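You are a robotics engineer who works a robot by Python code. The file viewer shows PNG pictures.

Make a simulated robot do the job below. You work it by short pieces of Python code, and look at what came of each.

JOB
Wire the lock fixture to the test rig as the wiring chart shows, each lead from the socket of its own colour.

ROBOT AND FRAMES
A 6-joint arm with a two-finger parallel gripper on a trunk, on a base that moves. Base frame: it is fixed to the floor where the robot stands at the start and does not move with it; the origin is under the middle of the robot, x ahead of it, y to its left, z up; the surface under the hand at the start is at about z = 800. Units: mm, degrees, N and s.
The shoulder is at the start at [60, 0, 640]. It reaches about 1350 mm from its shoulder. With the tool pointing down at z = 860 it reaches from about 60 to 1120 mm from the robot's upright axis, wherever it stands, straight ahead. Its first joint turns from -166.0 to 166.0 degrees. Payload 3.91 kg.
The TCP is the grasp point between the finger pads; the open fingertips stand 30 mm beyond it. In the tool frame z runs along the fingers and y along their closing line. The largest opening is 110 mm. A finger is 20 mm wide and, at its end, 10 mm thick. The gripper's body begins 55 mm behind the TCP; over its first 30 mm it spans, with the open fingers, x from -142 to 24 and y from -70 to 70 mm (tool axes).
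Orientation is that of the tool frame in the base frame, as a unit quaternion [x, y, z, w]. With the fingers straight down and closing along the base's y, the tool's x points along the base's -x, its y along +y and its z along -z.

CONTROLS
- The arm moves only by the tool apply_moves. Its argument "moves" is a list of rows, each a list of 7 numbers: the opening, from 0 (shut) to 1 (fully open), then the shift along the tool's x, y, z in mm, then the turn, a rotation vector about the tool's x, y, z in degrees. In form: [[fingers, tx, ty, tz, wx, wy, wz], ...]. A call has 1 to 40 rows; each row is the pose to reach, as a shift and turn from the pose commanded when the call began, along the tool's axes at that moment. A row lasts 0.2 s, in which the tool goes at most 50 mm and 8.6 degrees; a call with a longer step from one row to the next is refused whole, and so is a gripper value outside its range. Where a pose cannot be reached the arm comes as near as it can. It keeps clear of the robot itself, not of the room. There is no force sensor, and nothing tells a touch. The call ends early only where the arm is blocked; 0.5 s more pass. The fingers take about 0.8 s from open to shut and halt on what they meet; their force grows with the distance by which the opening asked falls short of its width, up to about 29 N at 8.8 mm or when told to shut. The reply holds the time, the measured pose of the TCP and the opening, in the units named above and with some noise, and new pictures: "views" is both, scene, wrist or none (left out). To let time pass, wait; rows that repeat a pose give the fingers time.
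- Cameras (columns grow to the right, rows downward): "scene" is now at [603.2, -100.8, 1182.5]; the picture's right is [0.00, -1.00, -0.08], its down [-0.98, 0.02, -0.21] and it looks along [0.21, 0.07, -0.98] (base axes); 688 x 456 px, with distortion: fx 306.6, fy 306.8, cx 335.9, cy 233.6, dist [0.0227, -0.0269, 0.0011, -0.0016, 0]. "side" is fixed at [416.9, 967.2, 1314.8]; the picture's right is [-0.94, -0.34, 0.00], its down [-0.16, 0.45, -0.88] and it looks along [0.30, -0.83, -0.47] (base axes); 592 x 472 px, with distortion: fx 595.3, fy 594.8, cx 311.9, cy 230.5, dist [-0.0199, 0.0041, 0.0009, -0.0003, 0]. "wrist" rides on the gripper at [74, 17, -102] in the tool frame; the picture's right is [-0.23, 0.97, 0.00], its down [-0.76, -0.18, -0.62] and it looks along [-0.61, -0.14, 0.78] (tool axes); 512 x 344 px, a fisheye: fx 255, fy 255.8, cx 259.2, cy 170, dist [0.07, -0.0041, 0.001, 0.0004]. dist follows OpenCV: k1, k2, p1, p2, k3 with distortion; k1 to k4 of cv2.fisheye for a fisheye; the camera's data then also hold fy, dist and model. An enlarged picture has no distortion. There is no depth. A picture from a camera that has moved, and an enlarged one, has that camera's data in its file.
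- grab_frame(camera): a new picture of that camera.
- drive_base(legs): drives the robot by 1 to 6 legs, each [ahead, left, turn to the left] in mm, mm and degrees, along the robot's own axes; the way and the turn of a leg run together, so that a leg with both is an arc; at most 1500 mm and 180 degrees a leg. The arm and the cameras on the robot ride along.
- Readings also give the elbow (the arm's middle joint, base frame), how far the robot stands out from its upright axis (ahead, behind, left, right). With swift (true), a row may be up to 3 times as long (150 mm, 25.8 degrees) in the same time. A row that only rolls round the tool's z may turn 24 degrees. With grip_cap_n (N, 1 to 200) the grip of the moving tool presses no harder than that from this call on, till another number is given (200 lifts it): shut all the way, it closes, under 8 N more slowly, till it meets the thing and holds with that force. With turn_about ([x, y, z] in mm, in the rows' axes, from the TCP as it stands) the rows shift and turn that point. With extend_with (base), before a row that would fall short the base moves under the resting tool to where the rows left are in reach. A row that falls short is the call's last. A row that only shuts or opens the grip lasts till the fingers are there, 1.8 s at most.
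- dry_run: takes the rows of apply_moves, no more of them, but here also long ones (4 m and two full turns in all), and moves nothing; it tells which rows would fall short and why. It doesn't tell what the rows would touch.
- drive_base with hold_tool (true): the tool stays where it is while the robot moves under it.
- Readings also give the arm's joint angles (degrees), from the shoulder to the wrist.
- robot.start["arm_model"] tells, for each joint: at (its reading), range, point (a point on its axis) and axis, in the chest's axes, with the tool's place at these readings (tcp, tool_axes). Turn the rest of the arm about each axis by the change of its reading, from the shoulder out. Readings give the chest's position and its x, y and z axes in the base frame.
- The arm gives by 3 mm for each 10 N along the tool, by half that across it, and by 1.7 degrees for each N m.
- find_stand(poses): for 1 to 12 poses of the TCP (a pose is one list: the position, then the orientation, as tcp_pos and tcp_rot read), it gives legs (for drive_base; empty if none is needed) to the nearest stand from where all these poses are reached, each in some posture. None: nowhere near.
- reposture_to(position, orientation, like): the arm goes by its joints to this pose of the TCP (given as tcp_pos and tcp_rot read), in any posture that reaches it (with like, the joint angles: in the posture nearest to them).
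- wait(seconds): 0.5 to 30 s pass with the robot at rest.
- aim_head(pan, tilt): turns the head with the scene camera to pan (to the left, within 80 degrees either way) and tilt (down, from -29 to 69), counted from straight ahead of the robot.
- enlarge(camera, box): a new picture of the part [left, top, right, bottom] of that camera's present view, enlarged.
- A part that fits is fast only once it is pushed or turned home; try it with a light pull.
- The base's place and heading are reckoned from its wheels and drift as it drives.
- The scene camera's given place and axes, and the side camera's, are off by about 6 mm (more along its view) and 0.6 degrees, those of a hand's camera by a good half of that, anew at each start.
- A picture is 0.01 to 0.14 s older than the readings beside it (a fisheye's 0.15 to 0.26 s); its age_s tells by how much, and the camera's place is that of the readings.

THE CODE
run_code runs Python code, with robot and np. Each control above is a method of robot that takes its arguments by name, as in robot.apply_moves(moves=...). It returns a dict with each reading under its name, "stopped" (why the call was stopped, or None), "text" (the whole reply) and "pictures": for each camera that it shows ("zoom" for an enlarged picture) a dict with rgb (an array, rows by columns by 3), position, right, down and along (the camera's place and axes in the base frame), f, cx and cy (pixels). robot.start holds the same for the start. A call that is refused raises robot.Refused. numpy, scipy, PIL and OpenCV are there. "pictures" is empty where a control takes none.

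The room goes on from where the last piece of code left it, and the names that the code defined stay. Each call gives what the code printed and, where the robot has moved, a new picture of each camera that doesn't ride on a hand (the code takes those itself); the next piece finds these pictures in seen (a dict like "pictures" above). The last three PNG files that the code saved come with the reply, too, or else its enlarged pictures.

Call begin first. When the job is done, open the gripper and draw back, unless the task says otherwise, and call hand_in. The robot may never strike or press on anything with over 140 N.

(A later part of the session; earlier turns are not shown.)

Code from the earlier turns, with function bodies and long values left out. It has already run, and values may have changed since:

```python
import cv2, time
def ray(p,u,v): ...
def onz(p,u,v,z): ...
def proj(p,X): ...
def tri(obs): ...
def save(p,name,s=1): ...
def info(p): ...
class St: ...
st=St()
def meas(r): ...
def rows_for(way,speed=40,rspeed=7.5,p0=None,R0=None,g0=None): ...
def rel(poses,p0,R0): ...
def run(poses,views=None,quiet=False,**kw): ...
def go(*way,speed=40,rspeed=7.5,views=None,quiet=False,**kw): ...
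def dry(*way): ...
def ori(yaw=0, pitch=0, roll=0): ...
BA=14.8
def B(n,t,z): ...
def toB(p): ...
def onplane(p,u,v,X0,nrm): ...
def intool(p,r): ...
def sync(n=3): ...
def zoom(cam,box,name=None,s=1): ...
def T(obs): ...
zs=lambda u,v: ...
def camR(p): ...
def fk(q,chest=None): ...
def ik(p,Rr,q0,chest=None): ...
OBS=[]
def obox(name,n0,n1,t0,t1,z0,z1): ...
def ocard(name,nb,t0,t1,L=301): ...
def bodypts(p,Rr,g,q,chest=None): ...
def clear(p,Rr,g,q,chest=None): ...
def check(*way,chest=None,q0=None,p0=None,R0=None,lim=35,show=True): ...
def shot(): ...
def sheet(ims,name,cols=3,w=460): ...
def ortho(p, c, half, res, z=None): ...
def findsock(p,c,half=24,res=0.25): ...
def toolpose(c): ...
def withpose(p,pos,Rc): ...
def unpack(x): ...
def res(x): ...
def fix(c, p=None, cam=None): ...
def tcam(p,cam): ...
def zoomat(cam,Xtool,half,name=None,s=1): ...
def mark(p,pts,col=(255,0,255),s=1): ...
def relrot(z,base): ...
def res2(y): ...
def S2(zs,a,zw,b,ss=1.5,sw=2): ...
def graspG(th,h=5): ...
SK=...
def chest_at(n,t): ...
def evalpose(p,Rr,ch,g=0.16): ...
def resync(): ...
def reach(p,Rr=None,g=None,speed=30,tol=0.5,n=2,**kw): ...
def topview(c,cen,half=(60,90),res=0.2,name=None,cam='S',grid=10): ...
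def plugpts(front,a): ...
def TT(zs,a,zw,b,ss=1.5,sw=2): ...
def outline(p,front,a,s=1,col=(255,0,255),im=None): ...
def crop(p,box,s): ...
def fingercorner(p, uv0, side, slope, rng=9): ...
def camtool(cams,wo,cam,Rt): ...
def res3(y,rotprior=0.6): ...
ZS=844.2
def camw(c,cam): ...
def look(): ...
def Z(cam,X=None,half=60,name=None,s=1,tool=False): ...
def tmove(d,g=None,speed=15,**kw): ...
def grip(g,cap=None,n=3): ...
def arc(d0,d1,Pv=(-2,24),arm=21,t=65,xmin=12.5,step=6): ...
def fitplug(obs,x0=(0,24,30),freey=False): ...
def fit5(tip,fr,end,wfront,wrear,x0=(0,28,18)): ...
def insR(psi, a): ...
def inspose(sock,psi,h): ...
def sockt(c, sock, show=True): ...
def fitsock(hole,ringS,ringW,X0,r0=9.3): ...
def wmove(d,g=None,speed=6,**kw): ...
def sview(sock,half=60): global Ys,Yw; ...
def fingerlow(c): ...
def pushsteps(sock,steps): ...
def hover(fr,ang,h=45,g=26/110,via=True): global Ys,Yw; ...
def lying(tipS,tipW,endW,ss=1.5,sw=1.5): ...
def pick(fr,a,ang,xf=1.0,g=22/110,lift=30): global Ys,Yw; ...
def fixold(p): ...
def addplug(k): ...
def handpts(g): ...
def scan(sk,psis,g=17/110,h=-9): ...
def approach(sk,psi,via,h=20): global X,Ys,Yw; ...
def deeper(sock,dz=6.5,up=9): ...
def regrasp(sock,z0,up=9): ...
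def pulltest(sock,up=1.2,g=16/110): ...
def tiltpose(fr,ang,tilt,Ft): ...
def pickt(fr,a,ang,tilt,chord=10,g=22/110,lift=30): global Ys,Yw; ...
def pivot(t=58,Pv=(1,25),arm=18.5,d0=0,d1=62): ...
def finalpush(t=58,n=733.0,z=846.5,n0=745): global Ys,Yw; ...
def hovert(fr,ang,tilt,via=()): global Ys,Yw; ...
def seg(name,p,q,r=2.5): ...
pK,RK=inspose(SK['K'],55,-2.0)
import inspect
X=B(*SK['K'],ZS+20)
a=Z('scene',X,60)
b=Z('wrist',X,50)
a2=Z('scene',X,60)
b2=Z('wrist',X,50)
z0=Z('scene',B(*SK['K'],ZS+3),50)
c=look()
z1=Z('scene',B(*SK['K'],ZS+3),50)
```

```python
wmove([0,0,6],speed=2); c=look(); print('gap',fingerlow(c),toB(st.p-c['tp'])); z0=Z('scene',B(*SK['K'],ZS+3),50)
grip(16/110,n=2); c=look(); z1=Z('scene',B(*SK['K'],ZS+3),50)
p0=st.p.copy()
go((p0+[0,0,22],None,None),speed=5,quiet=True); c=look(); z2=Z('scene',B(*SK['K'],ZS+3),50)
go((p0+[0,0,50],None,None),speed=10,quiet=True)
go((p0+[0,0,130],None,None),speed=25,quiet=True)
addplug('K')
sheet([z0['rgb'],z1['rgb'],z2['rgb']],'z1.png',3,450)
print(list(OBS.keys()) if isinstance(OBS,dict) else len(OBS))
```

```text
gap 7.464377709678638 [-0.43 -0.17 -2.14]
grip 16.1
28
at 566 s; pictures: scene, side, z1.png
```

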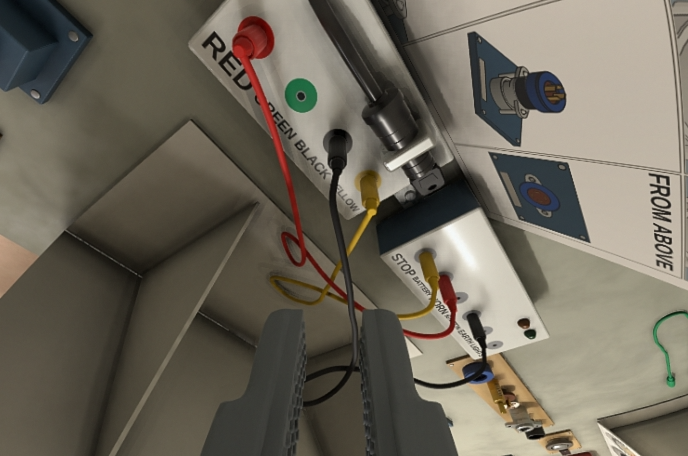

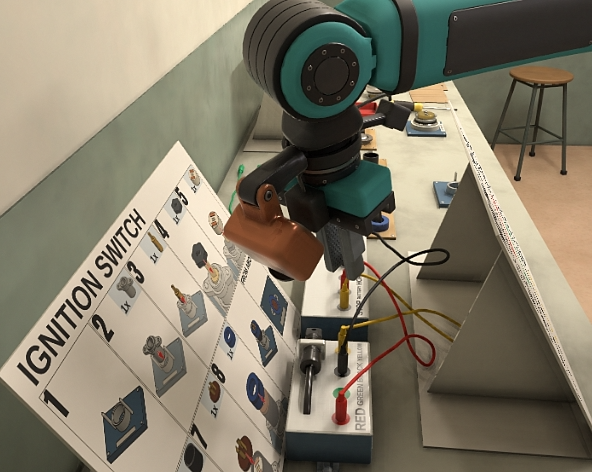

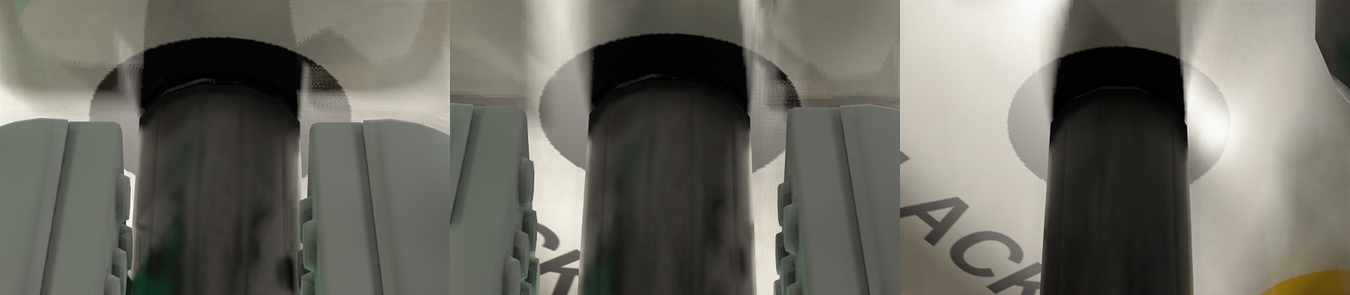

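```python
print(toB(st.p))
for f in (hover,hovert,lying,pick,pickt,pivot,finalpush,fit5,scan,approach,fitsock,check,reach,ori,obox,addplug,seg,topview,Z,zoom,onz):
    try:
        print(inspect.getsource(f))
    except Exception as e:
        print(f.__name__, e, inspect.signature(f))
for o in OBS: print(o[0] if isinstance(o,(tuple,list)) else o, end='; ')
```

```text
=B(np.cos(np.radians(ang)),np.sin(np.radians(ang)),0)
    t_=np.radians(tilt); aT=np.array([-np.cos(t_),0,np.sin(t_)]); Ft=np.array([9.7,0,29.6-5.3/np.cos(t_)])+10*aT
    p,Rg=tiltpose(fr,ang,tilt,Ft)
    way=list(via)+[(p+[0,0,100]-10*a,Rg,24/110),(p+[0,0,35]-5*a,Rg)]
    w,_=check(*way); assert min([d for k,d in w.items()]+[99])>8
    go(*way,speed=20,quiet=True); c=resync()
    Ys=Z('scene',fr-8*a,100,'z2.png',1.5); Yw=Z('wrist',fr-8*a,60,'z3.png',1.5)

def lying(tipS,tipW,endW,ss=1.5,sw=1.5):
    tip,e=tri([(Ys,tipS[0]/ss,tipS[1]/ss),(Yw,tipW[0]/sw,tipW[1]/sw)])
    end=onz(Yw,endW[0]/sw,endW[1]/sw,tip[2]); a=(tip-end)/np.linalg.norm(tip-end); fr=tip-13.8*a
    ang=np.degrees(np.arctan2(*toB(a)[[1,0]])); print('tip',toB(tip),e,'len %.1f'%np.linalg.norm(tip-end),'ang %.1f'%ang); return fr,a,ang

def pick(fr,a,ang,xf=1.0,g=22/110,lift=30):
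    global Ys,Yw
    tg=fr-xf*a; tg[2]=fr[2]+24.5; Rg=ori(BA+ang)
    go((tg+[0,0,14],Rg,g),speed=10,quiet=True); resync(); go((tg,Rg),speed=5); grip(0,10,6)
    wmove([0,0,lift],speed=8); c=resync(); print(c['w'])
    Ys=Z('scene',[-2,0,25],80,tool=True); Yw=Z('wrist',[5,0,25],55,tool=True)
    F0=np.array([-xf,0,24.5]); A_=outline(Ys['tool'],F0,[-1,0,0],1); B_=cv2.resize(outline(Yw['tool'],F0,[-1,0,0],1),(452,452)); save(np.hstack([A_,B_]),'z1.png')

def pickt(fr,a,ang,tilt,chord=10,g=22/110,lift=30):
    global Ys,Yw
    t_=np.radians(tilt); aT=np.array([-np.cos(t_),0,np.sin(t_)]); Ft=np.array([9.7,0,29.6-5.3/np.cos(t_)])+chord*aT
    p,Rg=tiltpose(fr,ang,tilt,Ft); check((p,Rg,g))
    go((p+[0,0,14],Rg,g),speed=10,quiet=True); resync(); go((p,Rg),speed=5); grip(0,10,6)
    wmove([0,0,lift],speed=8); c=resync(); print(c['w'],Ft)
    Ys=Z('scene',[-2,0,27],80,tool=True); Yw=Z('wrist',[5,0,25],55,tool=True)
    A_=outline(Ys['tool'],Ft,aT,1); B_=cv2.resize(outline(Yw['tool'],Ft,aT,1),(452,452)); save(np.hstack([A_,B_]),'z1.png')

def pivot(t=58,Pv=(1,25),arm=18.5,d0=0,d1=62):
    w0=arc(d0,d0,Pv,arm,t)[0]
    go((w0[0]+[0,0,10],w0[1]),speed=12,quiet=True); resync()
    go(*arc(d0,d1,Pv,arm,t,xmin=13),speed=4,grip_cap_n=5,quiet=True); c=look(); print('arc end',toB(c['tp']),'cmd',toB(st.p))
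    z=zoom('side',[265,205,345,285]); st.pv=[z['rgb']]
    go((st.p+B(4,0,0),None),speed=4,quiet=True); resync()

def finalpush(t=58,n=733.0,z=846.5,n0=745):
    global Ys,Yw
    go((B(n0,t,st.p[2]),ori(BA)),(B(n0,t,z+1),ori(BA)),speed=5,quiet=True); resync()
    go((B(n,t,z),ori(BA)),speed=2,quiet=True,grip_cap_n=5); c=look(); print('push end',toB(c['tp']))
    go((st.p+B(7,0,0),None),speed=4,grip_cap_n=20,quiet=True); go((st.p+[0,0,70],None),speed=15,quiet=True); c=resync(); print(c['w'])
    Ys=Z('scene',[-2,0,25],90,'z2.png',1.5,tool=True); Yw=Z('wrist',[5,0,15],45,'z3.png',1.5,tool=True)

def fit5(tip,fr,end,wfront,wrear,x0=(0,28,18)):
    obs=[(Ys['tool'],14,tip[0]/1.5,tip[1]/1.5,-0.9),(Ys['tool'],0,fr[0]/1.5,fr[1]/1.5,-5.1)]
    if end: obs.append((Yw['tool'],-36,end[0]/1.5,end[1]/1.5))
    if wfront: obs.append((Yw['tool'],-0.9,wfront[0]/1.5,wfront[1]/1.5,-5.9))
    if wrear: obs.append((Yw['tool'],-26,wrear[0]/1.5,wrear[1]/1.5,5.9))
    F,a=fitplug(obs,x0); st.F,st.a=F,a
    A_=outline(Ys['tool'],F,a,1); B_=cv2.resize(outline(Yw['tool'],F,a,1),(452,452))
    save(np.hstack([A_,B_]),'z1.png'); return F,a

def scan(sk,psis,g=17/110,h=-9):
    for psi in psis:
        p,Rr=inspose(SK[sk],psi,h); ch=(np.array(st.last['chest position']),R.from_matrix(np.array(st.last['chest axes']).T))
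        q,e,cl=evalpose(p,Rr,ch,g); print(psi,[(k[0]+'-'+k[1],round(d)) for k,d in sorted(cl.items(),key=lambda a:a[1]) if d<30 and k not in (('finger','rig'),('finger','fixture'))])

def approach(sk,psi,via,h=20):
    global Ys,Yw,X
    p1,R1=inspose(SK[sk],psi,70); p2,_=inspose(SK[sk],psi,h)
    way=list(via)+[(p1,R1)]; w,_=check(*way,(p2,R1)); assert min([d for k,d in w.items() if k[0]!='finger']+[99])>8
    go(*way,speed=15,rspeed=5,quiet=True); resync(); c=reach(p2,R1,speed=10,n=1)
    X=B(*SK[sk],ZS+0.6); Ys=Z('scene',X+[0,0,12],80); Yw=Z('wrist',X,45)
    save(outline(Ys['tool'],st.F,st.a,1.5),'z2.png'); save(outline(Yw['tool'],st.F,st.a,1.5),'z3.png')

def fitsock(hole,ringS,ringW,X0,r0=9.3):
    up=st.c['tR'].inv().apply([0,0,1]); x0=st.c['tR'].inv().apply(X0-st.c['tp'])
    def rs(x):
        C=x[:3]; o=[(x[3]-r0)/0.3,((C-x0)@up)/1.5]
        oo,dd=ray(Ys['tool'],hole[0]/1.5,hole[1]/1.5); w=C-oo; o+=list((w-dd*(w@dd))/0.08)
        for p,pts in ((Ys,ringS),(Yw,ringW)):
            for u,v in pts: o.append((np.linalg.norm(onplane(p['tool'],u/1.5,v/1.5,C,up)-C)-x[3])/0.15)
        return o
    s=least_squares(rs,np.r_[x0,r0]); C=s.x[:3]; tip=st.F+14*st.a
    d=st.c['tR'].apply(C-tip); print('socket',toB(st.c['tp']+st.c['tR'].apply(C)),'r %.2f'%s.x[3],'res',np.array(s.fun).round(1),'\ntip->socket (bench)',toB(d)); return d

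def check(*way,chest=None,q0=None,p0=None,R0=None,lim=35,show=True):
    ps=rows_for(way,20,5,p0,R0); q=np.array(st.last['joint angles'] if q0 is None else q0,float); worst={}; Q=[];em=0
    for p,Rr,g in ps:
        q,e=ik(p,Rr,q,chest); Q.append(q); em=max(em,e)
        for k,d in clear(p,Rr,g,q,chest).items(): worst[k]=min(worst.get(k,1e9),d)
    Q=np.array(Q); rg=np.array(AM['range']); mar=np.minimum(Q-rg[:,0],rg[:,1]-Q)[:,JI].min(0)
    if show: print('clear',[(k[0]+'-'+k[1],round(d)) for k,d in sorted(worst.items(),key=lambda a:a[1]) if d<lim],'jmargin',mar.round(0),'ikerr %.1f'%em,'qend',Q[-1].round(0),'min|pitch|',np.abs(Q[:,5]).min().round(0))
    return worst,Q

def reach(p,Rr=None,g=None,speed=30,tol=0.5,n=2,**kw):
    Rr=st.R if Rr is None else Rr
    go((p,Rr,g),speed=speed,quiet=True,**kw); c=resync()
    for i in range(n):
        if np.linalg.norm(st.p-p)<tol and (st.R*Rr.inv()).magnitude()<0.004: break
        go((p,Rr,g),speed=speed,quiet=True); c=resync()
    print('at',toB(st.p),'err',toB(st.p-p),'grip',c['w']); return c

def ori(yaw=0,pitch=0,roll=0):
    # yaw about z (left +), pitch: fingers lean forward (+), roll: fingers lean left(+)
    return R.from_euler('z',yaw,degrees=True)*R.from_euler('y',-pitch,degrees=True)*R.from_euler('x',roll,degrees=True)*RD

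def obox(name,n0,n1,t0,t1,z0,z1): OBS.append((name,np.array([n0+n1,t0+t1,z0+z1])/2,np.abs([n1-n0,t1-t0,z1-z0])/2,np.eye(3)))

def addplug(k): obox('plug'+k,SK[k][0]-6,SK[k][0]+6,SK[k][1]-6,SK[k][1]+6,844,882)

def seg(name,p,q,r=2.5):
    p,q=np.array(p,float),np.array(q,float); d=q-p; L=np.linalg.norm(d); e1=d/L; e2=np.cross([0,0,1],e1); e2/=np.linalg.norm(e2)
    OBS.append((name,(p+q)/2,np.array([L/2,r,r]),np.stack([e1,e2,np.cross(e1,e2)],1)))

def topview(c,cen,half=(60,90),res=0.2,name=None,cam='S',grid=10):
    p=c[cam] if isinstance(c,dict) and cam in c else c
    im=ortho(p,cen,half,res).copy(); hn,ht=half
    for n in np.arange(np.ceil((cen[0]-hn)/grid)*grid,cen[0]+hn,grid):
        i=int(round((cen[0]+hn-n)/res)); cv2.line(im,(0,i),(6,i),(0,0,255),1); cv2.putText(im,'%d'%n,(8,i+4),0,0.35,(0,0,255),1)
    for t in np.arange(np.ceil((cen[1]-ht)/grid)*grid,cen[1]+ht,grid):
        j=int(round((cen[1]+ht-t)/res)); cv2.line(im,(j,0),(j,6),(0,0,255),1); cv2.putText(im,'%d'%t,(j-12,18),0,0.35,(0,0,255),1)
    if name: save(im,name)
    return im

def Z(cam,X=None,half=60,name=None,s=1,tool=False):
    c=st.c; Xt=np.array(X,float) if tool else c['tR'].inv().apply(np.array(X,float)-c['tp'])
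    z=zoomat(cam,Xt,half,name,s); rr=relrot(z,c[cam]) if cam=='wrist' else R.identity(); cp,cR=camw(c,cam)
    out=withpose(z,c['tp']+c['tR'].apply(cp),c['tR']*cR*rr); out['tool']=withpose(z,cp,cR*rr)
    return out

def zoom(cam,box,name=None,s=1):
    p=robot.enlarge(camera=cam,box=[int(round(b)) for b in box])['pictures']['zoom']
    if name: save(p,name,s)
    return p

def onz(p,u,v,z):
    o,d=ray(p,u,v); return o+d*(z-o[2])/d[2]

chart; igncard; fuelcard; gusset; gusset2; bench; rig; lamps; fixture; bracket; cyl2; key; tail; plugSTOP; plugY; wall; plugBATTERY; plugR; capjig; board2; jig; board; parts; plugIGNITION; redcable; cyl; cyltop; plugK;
at 566 s; pictures: none, as the robot has not moved
```

```python
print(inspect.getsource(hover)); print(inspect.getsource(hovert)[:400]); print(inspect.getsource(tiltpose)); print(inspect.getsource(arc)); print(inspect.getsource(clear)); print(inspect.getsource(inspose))
print(toB(st.p), st.last['joint angles'])
for o in OBS: print(o[0], (o[1]-o[2]).round(0), (o[1]+o[2]).round(0))
```

```text
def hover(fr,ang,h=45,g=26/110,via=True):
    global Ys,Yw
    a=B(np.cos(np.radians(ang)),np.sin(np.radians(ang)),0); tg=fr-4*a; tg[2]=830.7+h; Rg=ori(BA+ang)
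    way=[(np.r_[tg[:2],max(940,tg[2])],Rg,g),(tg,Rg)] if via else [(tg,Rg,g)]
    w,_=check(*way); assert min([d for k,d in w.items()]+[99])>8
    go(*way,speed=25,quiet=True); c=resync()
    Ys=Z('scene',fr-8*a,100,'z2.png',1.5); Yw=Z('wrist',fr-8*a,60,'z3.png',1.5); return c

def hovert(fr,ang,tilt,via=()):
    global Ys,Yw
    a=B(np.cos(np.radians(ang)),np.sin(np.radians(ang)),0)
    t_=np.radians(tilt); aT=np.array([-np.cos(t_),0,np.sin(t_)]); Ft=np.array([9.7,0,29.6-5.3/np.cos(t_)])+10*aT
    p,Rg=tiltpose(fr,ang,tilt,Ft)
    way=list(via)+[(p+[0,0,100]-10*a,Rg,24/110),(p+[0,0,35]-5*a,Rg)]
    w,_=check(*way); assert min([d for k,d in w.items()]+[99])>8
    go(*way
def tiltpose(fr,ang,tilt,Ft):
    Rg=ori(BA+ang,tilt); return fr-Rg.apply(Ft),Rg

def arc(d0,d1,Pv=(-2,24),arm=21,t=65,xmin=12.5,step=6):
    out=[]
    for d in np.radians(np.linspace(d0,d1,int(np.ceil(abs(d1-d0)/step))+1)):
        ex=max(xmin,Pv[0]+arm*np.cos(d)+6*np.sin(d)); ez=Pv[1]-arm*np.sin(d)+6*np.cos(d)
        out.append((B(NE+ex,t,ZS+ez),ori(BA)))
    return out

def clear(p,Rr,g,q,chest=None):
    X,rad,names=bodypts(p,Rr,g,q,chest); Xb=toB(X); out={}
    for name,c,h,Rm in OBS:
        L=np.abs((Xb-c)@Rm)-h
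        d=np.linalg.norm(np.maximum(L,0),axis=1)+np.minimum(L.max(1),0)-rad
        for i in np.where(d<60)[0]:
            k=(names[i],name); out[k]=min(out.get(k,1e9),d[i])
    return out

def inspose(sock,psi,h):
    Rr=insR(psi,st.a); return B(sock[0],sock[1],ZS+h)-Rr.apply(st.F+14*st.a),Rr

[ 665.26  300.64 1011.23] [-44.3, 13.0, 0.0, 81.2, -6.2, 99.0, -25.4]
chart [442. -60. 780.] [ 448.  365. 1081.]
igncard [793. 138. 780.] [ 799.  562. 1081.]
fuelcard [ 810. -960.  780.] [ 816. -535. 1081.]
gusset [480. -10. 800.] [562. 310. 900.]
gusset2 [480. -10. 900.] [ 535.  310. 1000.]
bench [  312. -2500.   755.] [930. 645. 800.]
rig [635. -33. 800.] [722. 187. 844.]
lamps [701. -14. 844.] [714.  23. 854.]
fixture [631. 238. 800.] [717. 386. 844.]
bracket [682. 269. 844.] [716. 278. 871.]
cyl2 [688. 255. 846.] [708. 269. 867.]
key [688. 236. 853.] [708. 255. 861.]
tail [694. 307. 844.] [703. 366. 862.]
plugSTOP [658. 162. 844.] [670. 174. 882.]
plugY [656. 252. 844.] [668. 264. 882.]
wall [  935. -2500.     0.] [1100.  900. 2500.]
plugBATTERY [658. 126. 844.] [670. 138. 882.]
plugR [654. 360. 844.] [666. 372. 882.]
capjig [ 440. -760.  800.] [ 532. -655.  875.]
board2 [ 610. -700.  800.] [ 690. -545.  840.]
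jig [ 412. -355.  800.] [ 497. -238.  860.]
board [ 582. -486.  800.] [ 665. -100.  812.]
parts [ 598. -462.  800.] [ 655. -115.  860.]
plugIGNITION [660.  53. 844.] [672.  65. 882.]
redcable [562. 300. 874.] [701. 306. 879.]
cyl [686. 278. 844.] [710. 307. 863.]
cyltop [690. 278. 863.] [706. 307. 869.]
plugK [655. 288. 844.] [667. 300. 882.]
at 566 s; pictures: none, as the robot has not moved
```

```python
way=[(B(665,295,1050),None,24/110),(B(690,120,1050),ori(BA+10)),(B(780,-120,1040),ori(BA-45)),(B(840,-300,980),ori(BA-85))]
w,Q=check(*way)
if min(list(w.values())+[99])>15:
    go(*way,speed=30,quiet=True); c=resync()
    topview(c,(870,-310,804),(90,190),0.35,'z1.png',grid=20)
```

```text
clear [('body-wall', 23)] jmargin [120.  89.  60. 157.  12. 107.] ikerr 0.0 qend [ 5. 24.  0. 69.  0. 87. 65.] min|pitch| 87.0
at 573 s; pictures: scene, side, z1.png
```

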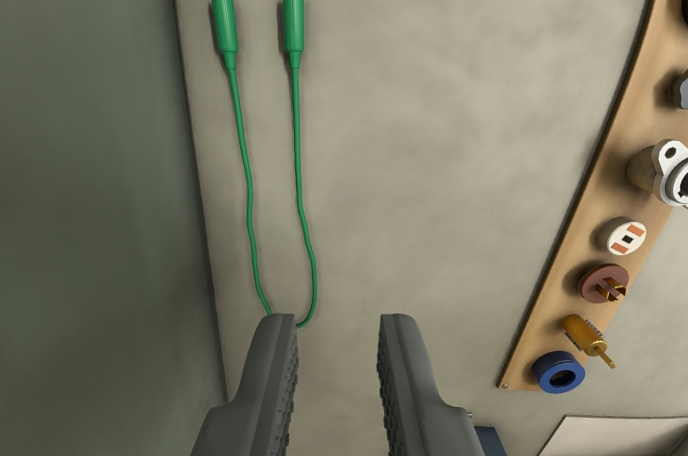

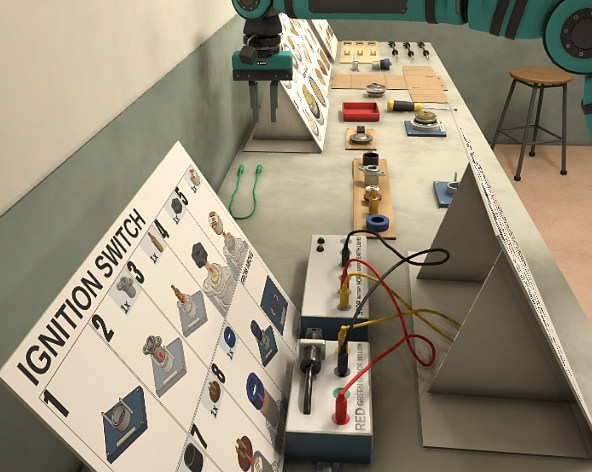

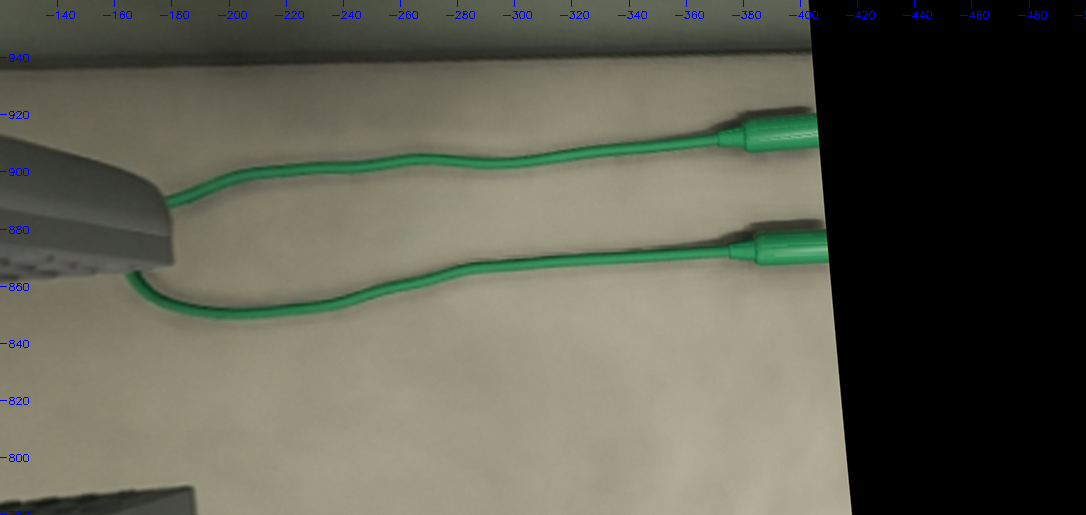

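```python
for n,yaw in ((874,-88),(866,-90),(860,-90),(856,-92)):
    print(n,yaw); check((B(n,-400,900),ori(BA+yaw),48/110),(B(n,-409,830.7),ori(BA+yaw),48/110))
go((B(845,-385,930),ori(BA-90),48/110),speed=20,quiet=True); c=resync()
topview(c,(880,-400,806),(75,110),0.2,'z1.png',grid=10)
```

```text
874 -88
clear [('body-wall', -10), ('finger-bench', 1), ('wristjoint-wall', 2), ('finger-wall', 17), ('wrist-wall', 23), ('wcam-wall', 26), ('head-wall', 28), ('head-fuelcard', 29)] jmargin [153.  85.  63. 164.  28. 108.] ikerr 0.0 qend [11. 33.  0. 70.  0. 77. 62.] min|pitch| 77.0
866 -90
clear [('body-wall', -1), ('finger-bench', 1), ('wristjoint-wall', 10), ('finger-wall', 25), ('head-fuelcard', 27), ('wrist-wall', 31), ('wcam-wall', 31)] jmargin [153.  86.  64. 164.  29. 107.] ikerr 0.0 qend [11. 32.  0. 71.  0. 77. 64.] min|pitch| 77.0
860 -90
clear [('finger-bench', 1), ('body-wall', 5), ('wristjoint-wall', 16), ('head-fuelcard', 25), ('finger-wall', 31)] jmargin [153.  87.  65. 164.  29. 107.] ikerr 0.0 qend [11. 31.  0. 72.  0. 76. 64.] min|pitch| 76.0
856 -92
clear [('finger-bench', 1), ('body-wall', 8), ('wristjoint-wall', 20), ('head-fuelcard', 24), ('finger-wall', 35)] jmargin [152.  87.  66. 164.  29. 106.] ikerr 0.0 qend [12. 31.  0. 73.  0. 76. 66.] min|pitch| 76.0
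at 575 s; pictures: scene, side, z1.png
```

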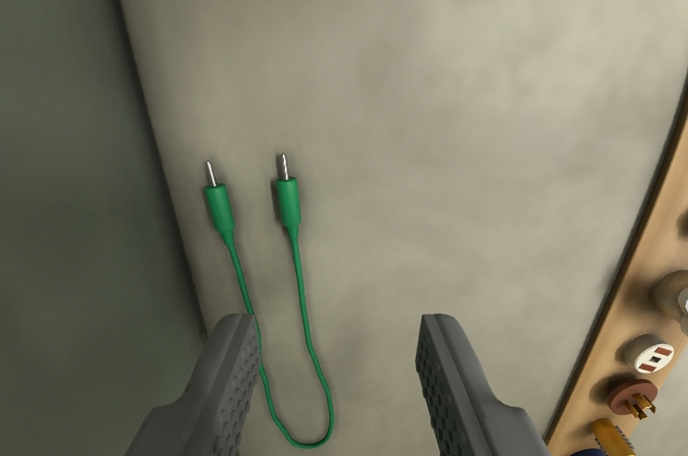

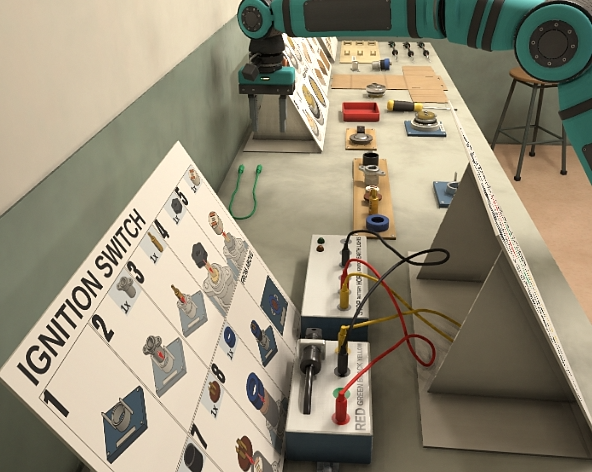

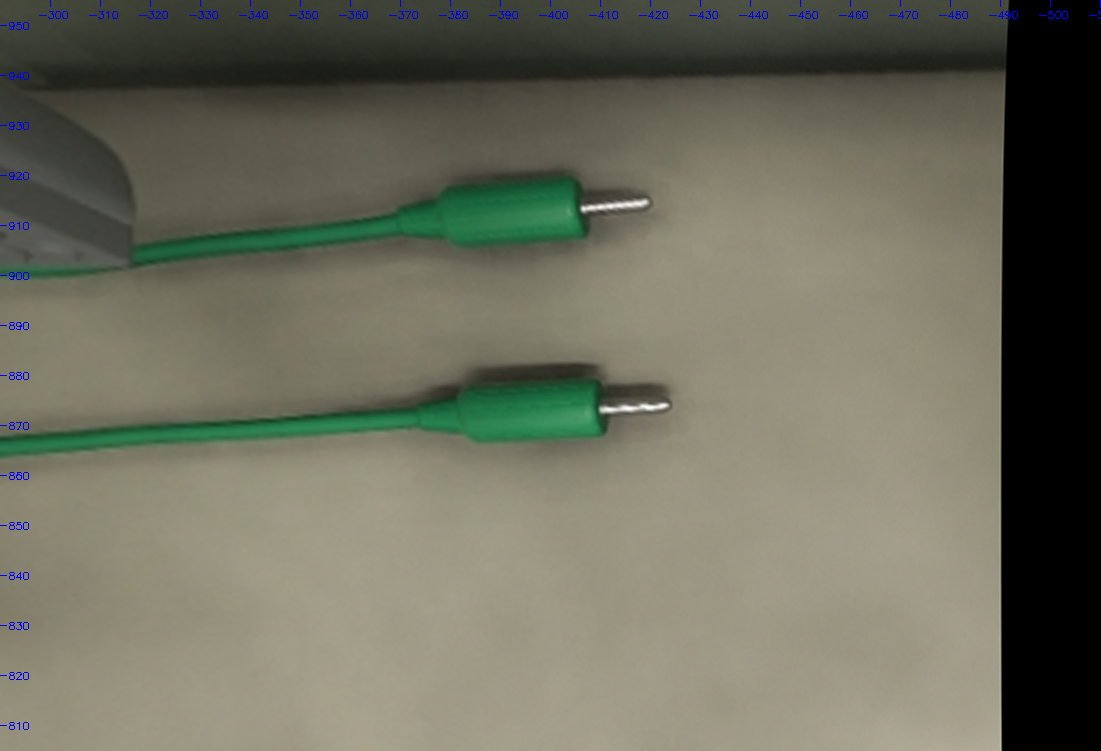

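```python
Rg=ori(BA-90)
way=[(B(852,-396,870),Rg,64/110),(B(852,-396,832.5),Rg)]
check(*way)
go(way[0],speed=15,quiet=True); c=resync()
print(toB(st.p))
a=Z('scene',B(880,-396,806),90); b=Z('wrist',B(880,-396,806),70)
sheet([a['rgb'],b['rgb']],'z1.png',2,600)
z=zoom('side',[200,20,340,230],'z2.png')
```

```text
clear [('finger-bench', 3), ('body-wall', 13), ('wristjoint-wall', 24), ('finger-wall', 31), ('head-fuelcard', 31)] jmargin [153.  88.  67. 164.  32. 107.] ikerr 0.0 qend [11. 30.  0. 75.  0. 75. 64.] min|pitch| 75.0
[ 852.07 -395.61  869.51]
at 577 s; pictures: scene, side, z1.png, z2.png
```

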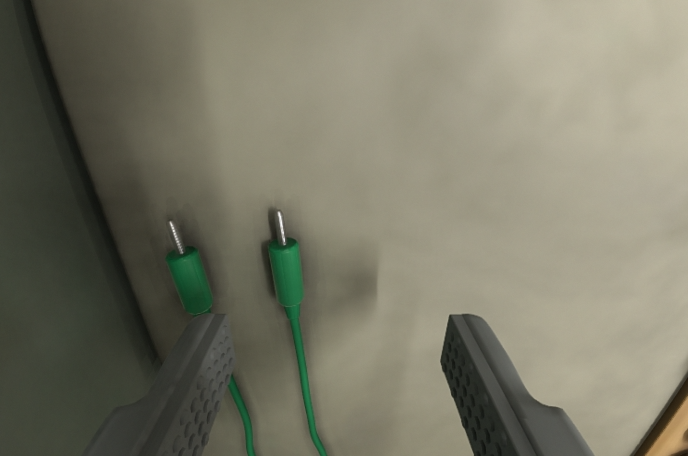

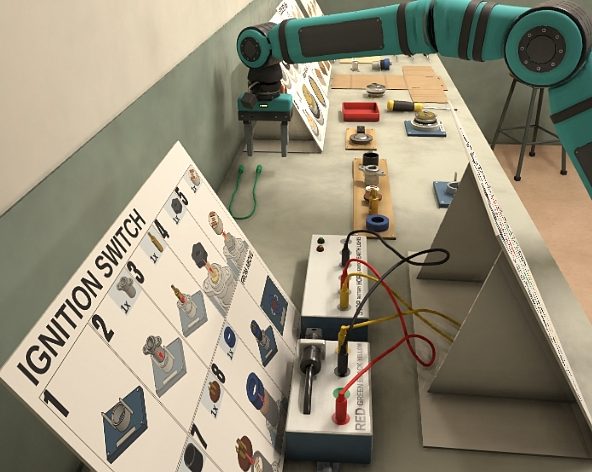

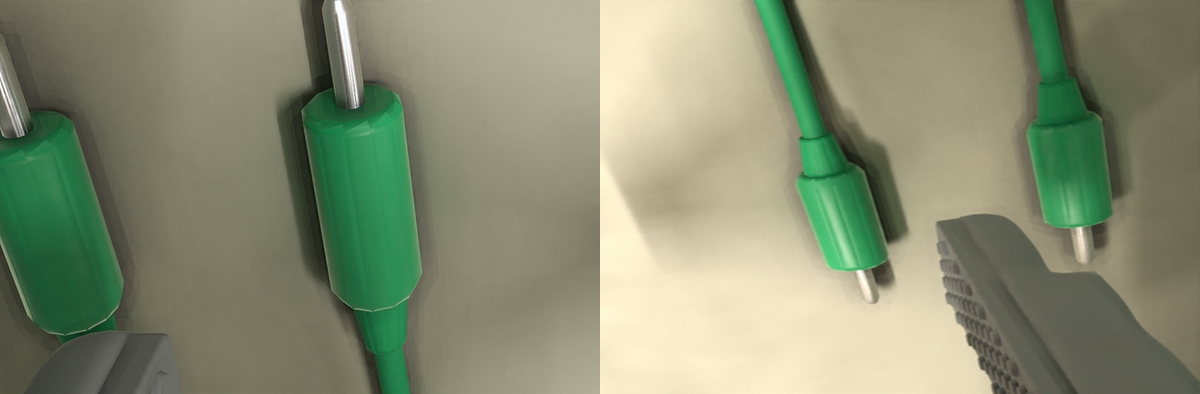

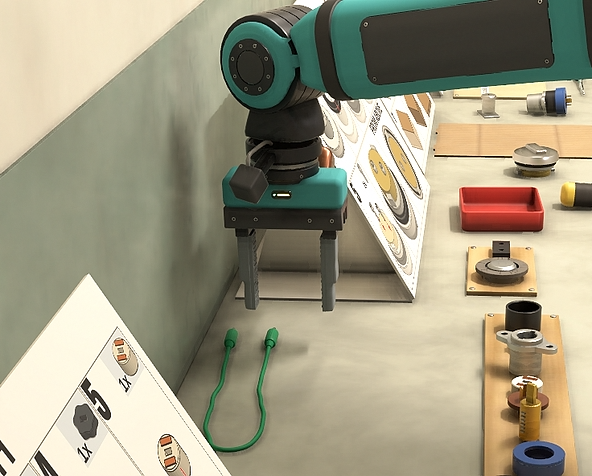

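```python
go((B(852,-396,845),Rg),speed=10,quiet=True); resync()
go((B(852,-396,832.3),Rg),speed=5,quiet=True)
go((B(848,-396,832.3),Rg,40/110),(B(845,-396,832.3),Rg,24/110),speed=2,quiet=True,grip_cap_n=8)
c=look(); a=Z('scene',[0,0,25],110,tool=True)
grip(0,8,5); c=look(); b=Z('scene',[0,0,25],110,tool=True)
sheet([a['rgb'],b['rgb']],'z1.png',2,600)
```

```text
grip 11.5
at 586 s; pictures: scene, side, z1.png
```

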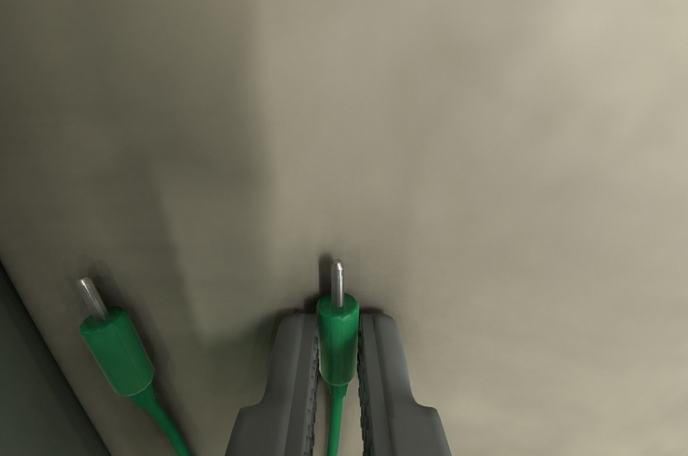

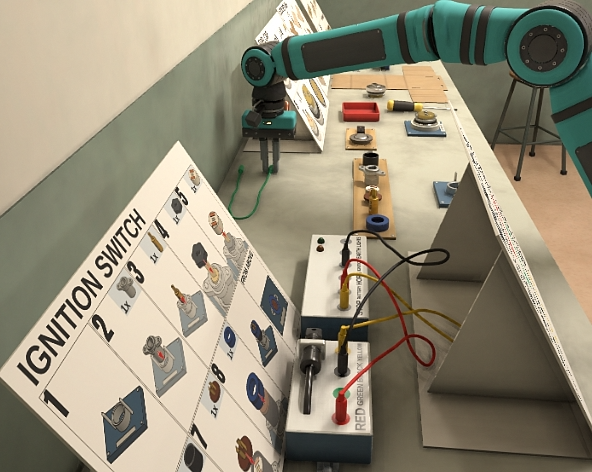

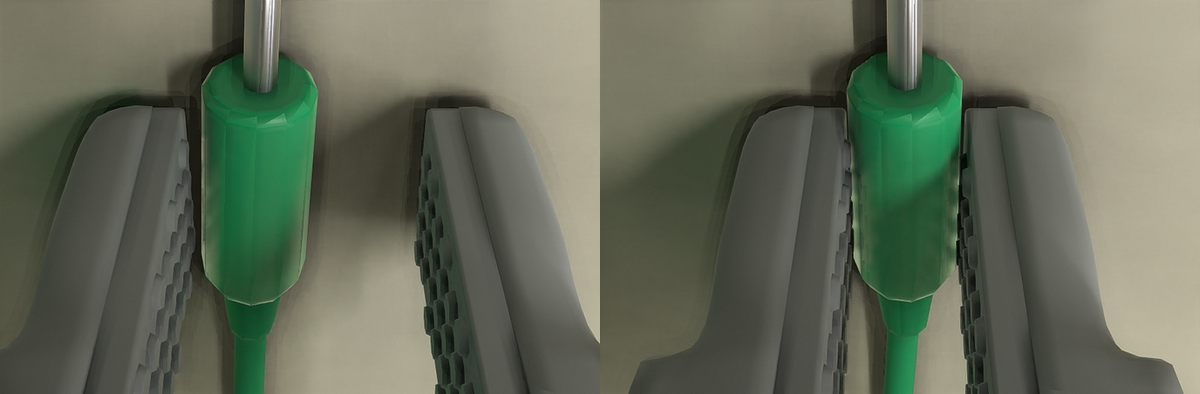

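```python
grip(24/110,n=3); wmove([0,0,20],speed=10)
c=hover(B(845,-409,806),-90,h=40,g=24/110,via=False)
```

```text
grip 24.4
clear [('body-wall', 20), ('head-fuelcard', 21), ('wristjoint-wall', 31), ('finger-bench', 32)] jmargin [152.  89.  70. 164.  36. 108.] ikerr 0.0 qend [12. 29.  0. 72.  0. 79. 64.] min|pitch| 78.0
at 589 s; pictures: scene, side, z2.png, z3.png
```

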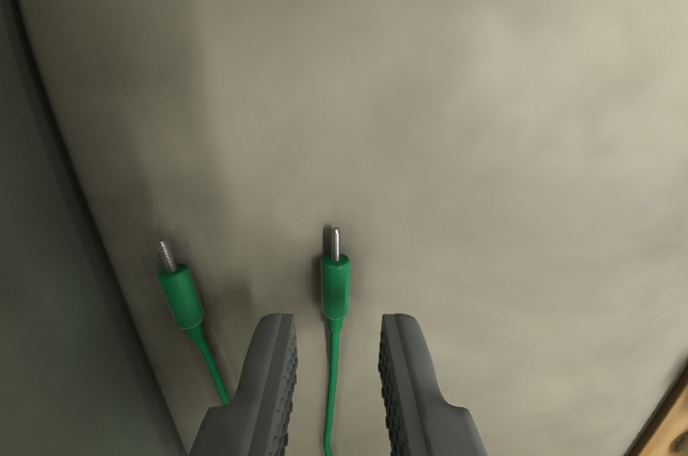

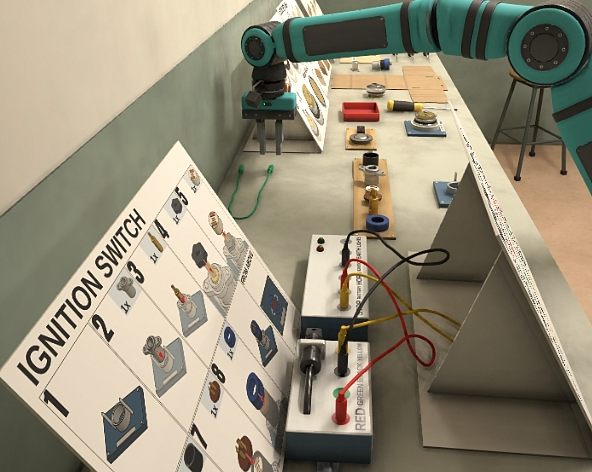

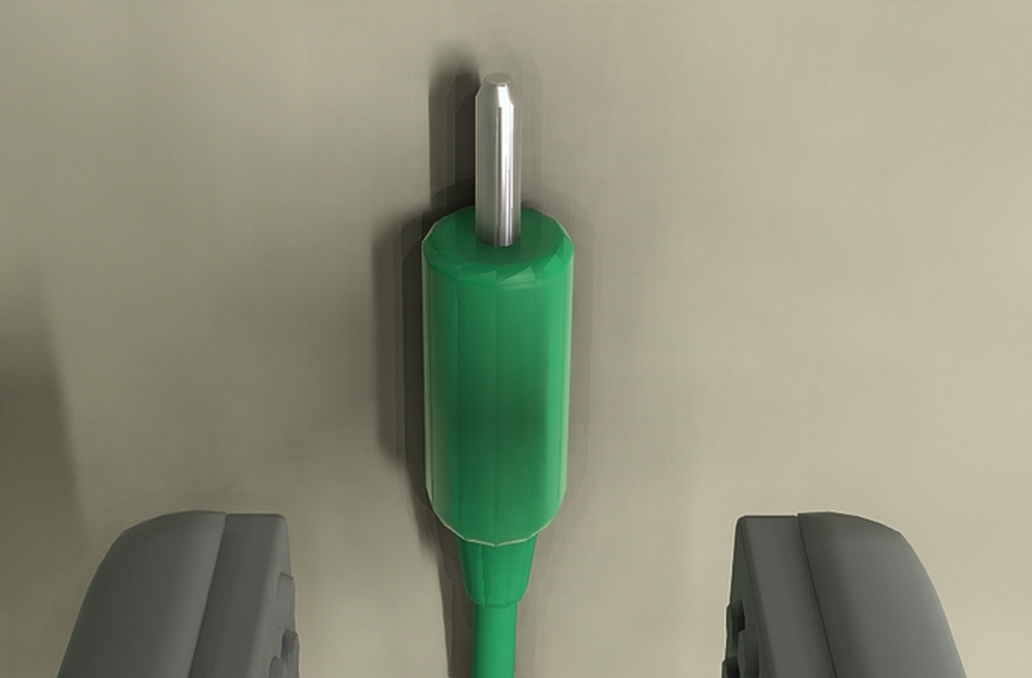

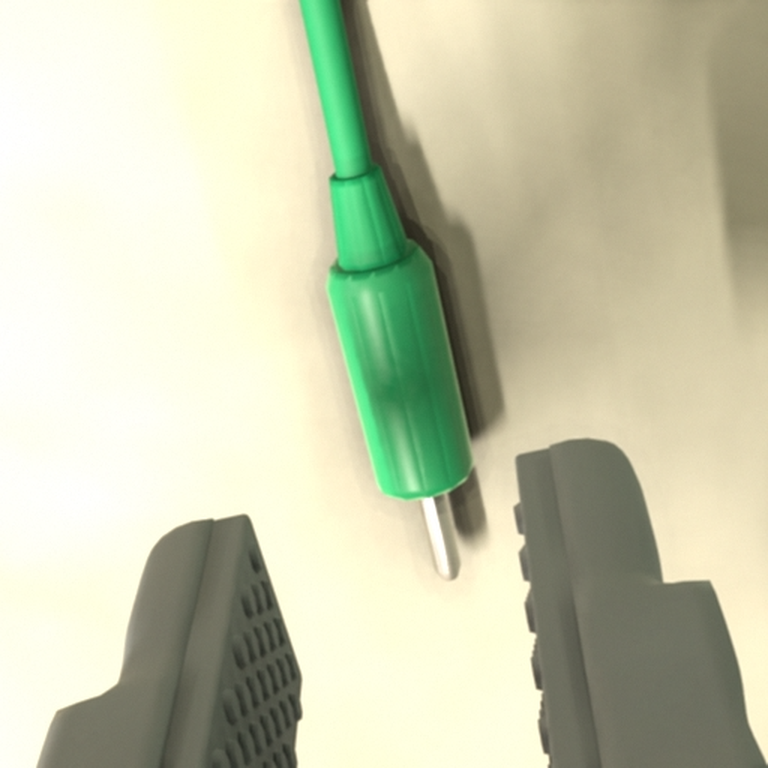

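```python
fr,a,ang=lying((498,79),(449,576),(353,172))
check((fr+[0,0,24.5],ori(BA+ang),22/110))
pick(fr,a,ang,xf=0.5,lift=25)
```

```text
tip [ 846.93 -425.47  805.6 ] [0.1, 0.1] len 49.5 ang -90.5
clear [('finger-bench', 1), ('body-wall', 18), ('head-fuelcard', 20), ('wristjoint-wall', 29)] jmargin [152.  88.  71. 164.  37. 108.] ikerr 0.0 qend [12. 30.  0. 74.  0. 75. 64.] min|pitch| 75.0
t 591.8 pos [ 923.6 -180.1  831. ] err [-0.39  1.05  0.9 ] rot err [-0.02  0.16 -0.07] grip 22.2 j [11.8, 29.9, 0.0, 74.3, 0.0, 75.6, 63.9]
grip 11.0
11.0
at 596 s; pictures: scene, side, z1.png
```

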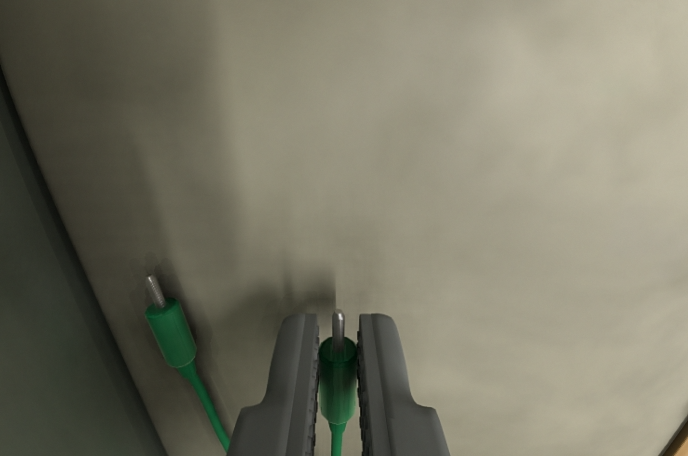

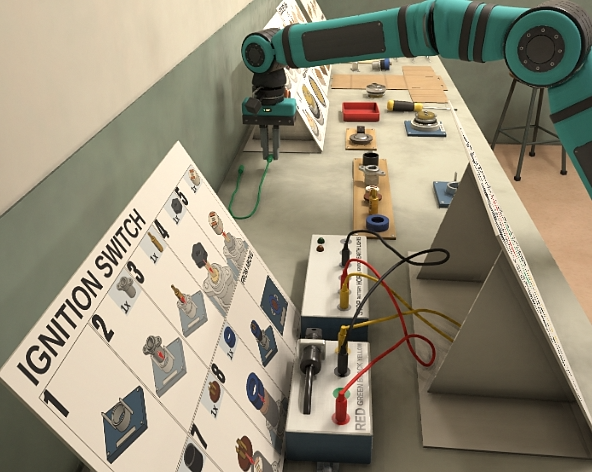

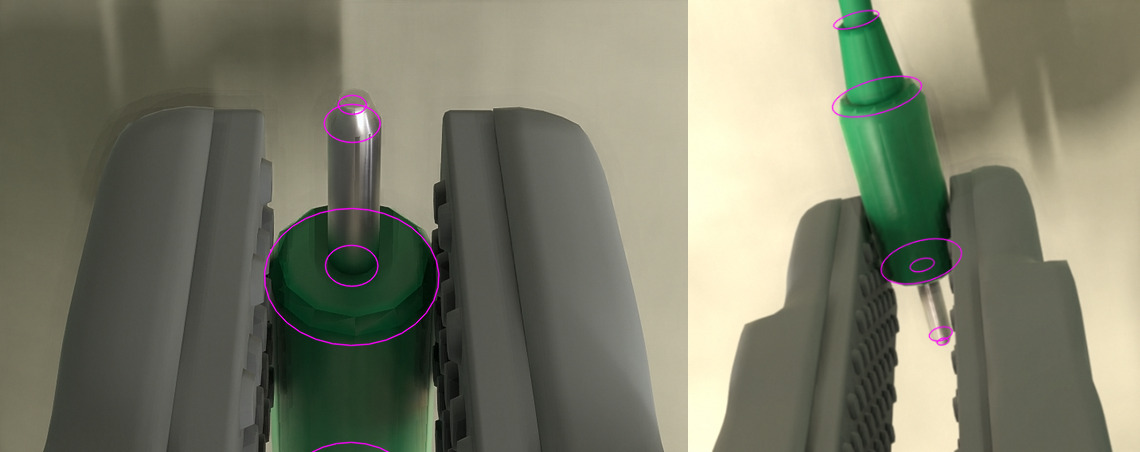

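```python
grip(0,18,2)
way=[(B(820,-380,920),ori(BA-90)),(B(760,-350,1060),ori(BA-90)),(B(660,-330,1130),ori(BA-90))]
w,Q=check(*way)
go(*way,speed=15,quiet=True); c=resync(); print(c['w'])
z=zoom('side',[180,0,420,250],'z1.png',1.3)
```

```text
grip 10.9
clear [('head-fuelcard', 23), ('body-wall', 25)] jmargin [151.  90.  66. 164.  17. 108.] ikerr 0.0 qend [13.  9.  0. 73.  0. 98. 62.] min|pitch| 79.0
10.7
at 604 s; pictures: scene, side, z1.png
```

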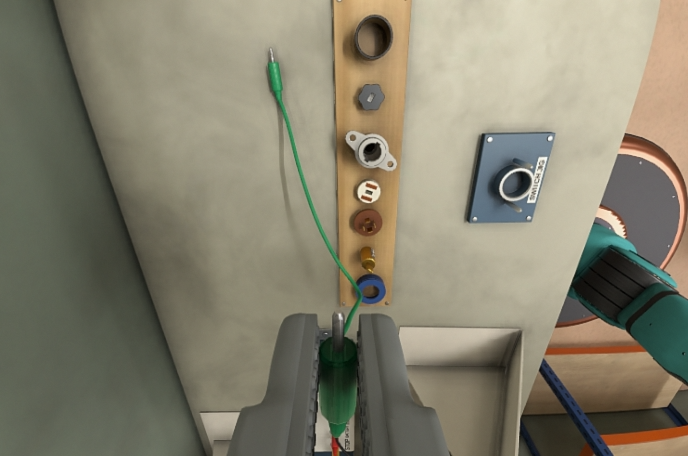

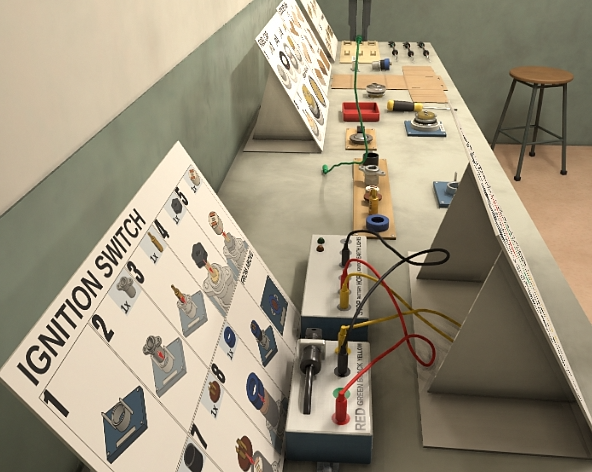

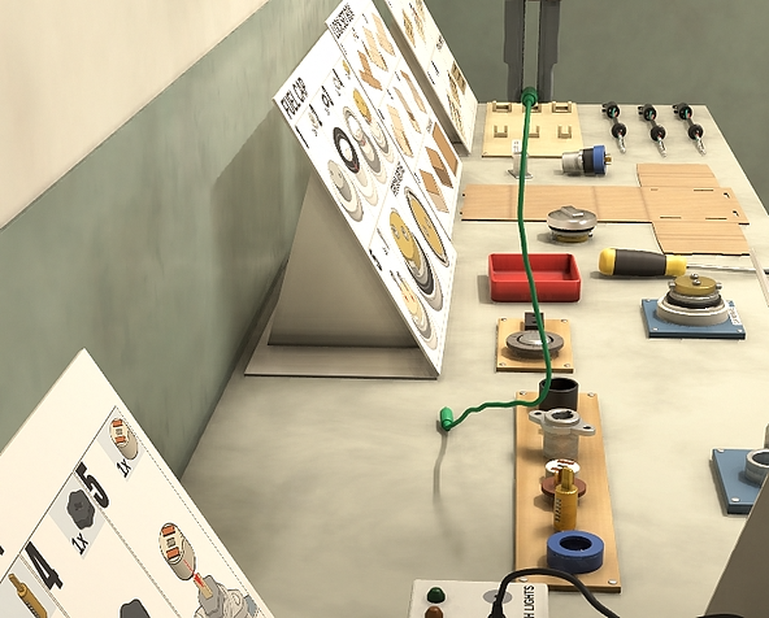

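```python
p=onz(st.c['S'],273,65,806); print(toB(p))
way=[(B(740,-300,1110),ori(BA-85)),(B(785,-200,1080),ori(BA-65)),(B(785,-80,1030),ori(BA-35))]
w,Q=check(*way)
go(*way,speed=15,quiet=True); c=resync(); print(c['w'])
z=zoom('side',[180,40,420,290],'z1.png',1.3)
```

```text
[ 726.88 -419.37  806.  ]
clear [] jmargin [152.  94.  66. 164.  18. 109.] ikerr 0.0 qend [-10.  13.   0.  79.  -0.  88.  30.] min|pitch| 88.0
10.7
at 610 s; pictures: scene, side, z1.png
```

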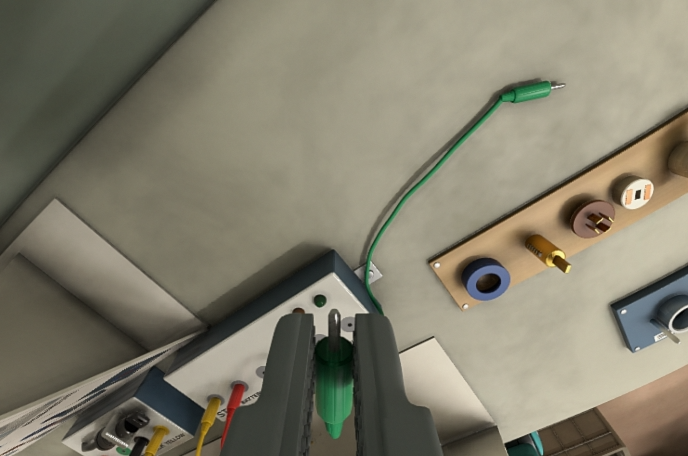

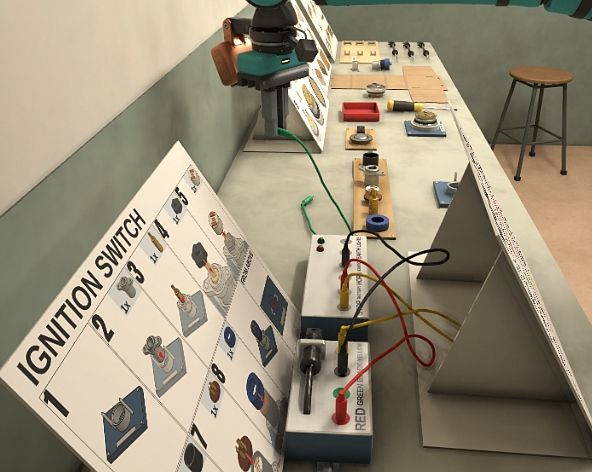

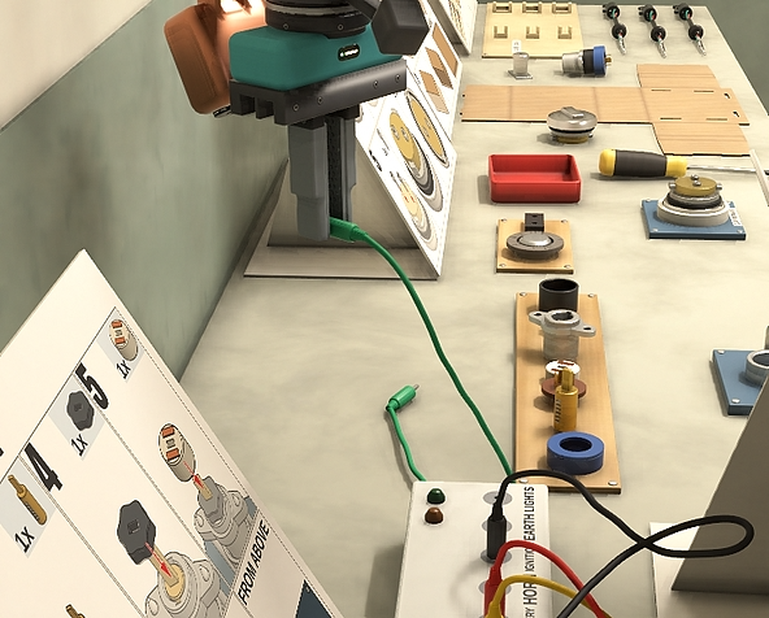

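```python
way=[(B(770,0,990),ori(BA-15)),(B(750,46,950),ori(BA)),(B(748,46,895),ori(BA))]
w,Q=check(*way)
go(*way,speed=15,quiet=True); c=resync(); print(c['w'])
z=zoom('side',[240,130,460,320],'z1.png',1.3)
Ys=Z('scene',[-2,0,25],80,tool=True); Yw=Z('wrist',[5,0,25],55,tool=True)
F0=np.array([-0.5,0,24.5]); A_=outline(Ys['tool'],F0,[-1,0,0],1); B_=cv2.resize(outline(Yw['tool'],F0,[-1,0,0],1),(452,452)); save(np.hstack([A_,B_]),'z2.png')
save(c['wrist'],'z3.png',1.6)
```

```text
clear [('finger-rig', 26), ('finger-lamps', 28)] jmargin [144.  94.  51. 164.  28. 145.] ikerr 0.0 qend [-20.  10.   0.  96.  -0.  73.   5.] min|pitch| 73.0
10.7
at 614 s; pictures: scene, side, z1.png, z2.png, z3.png
```

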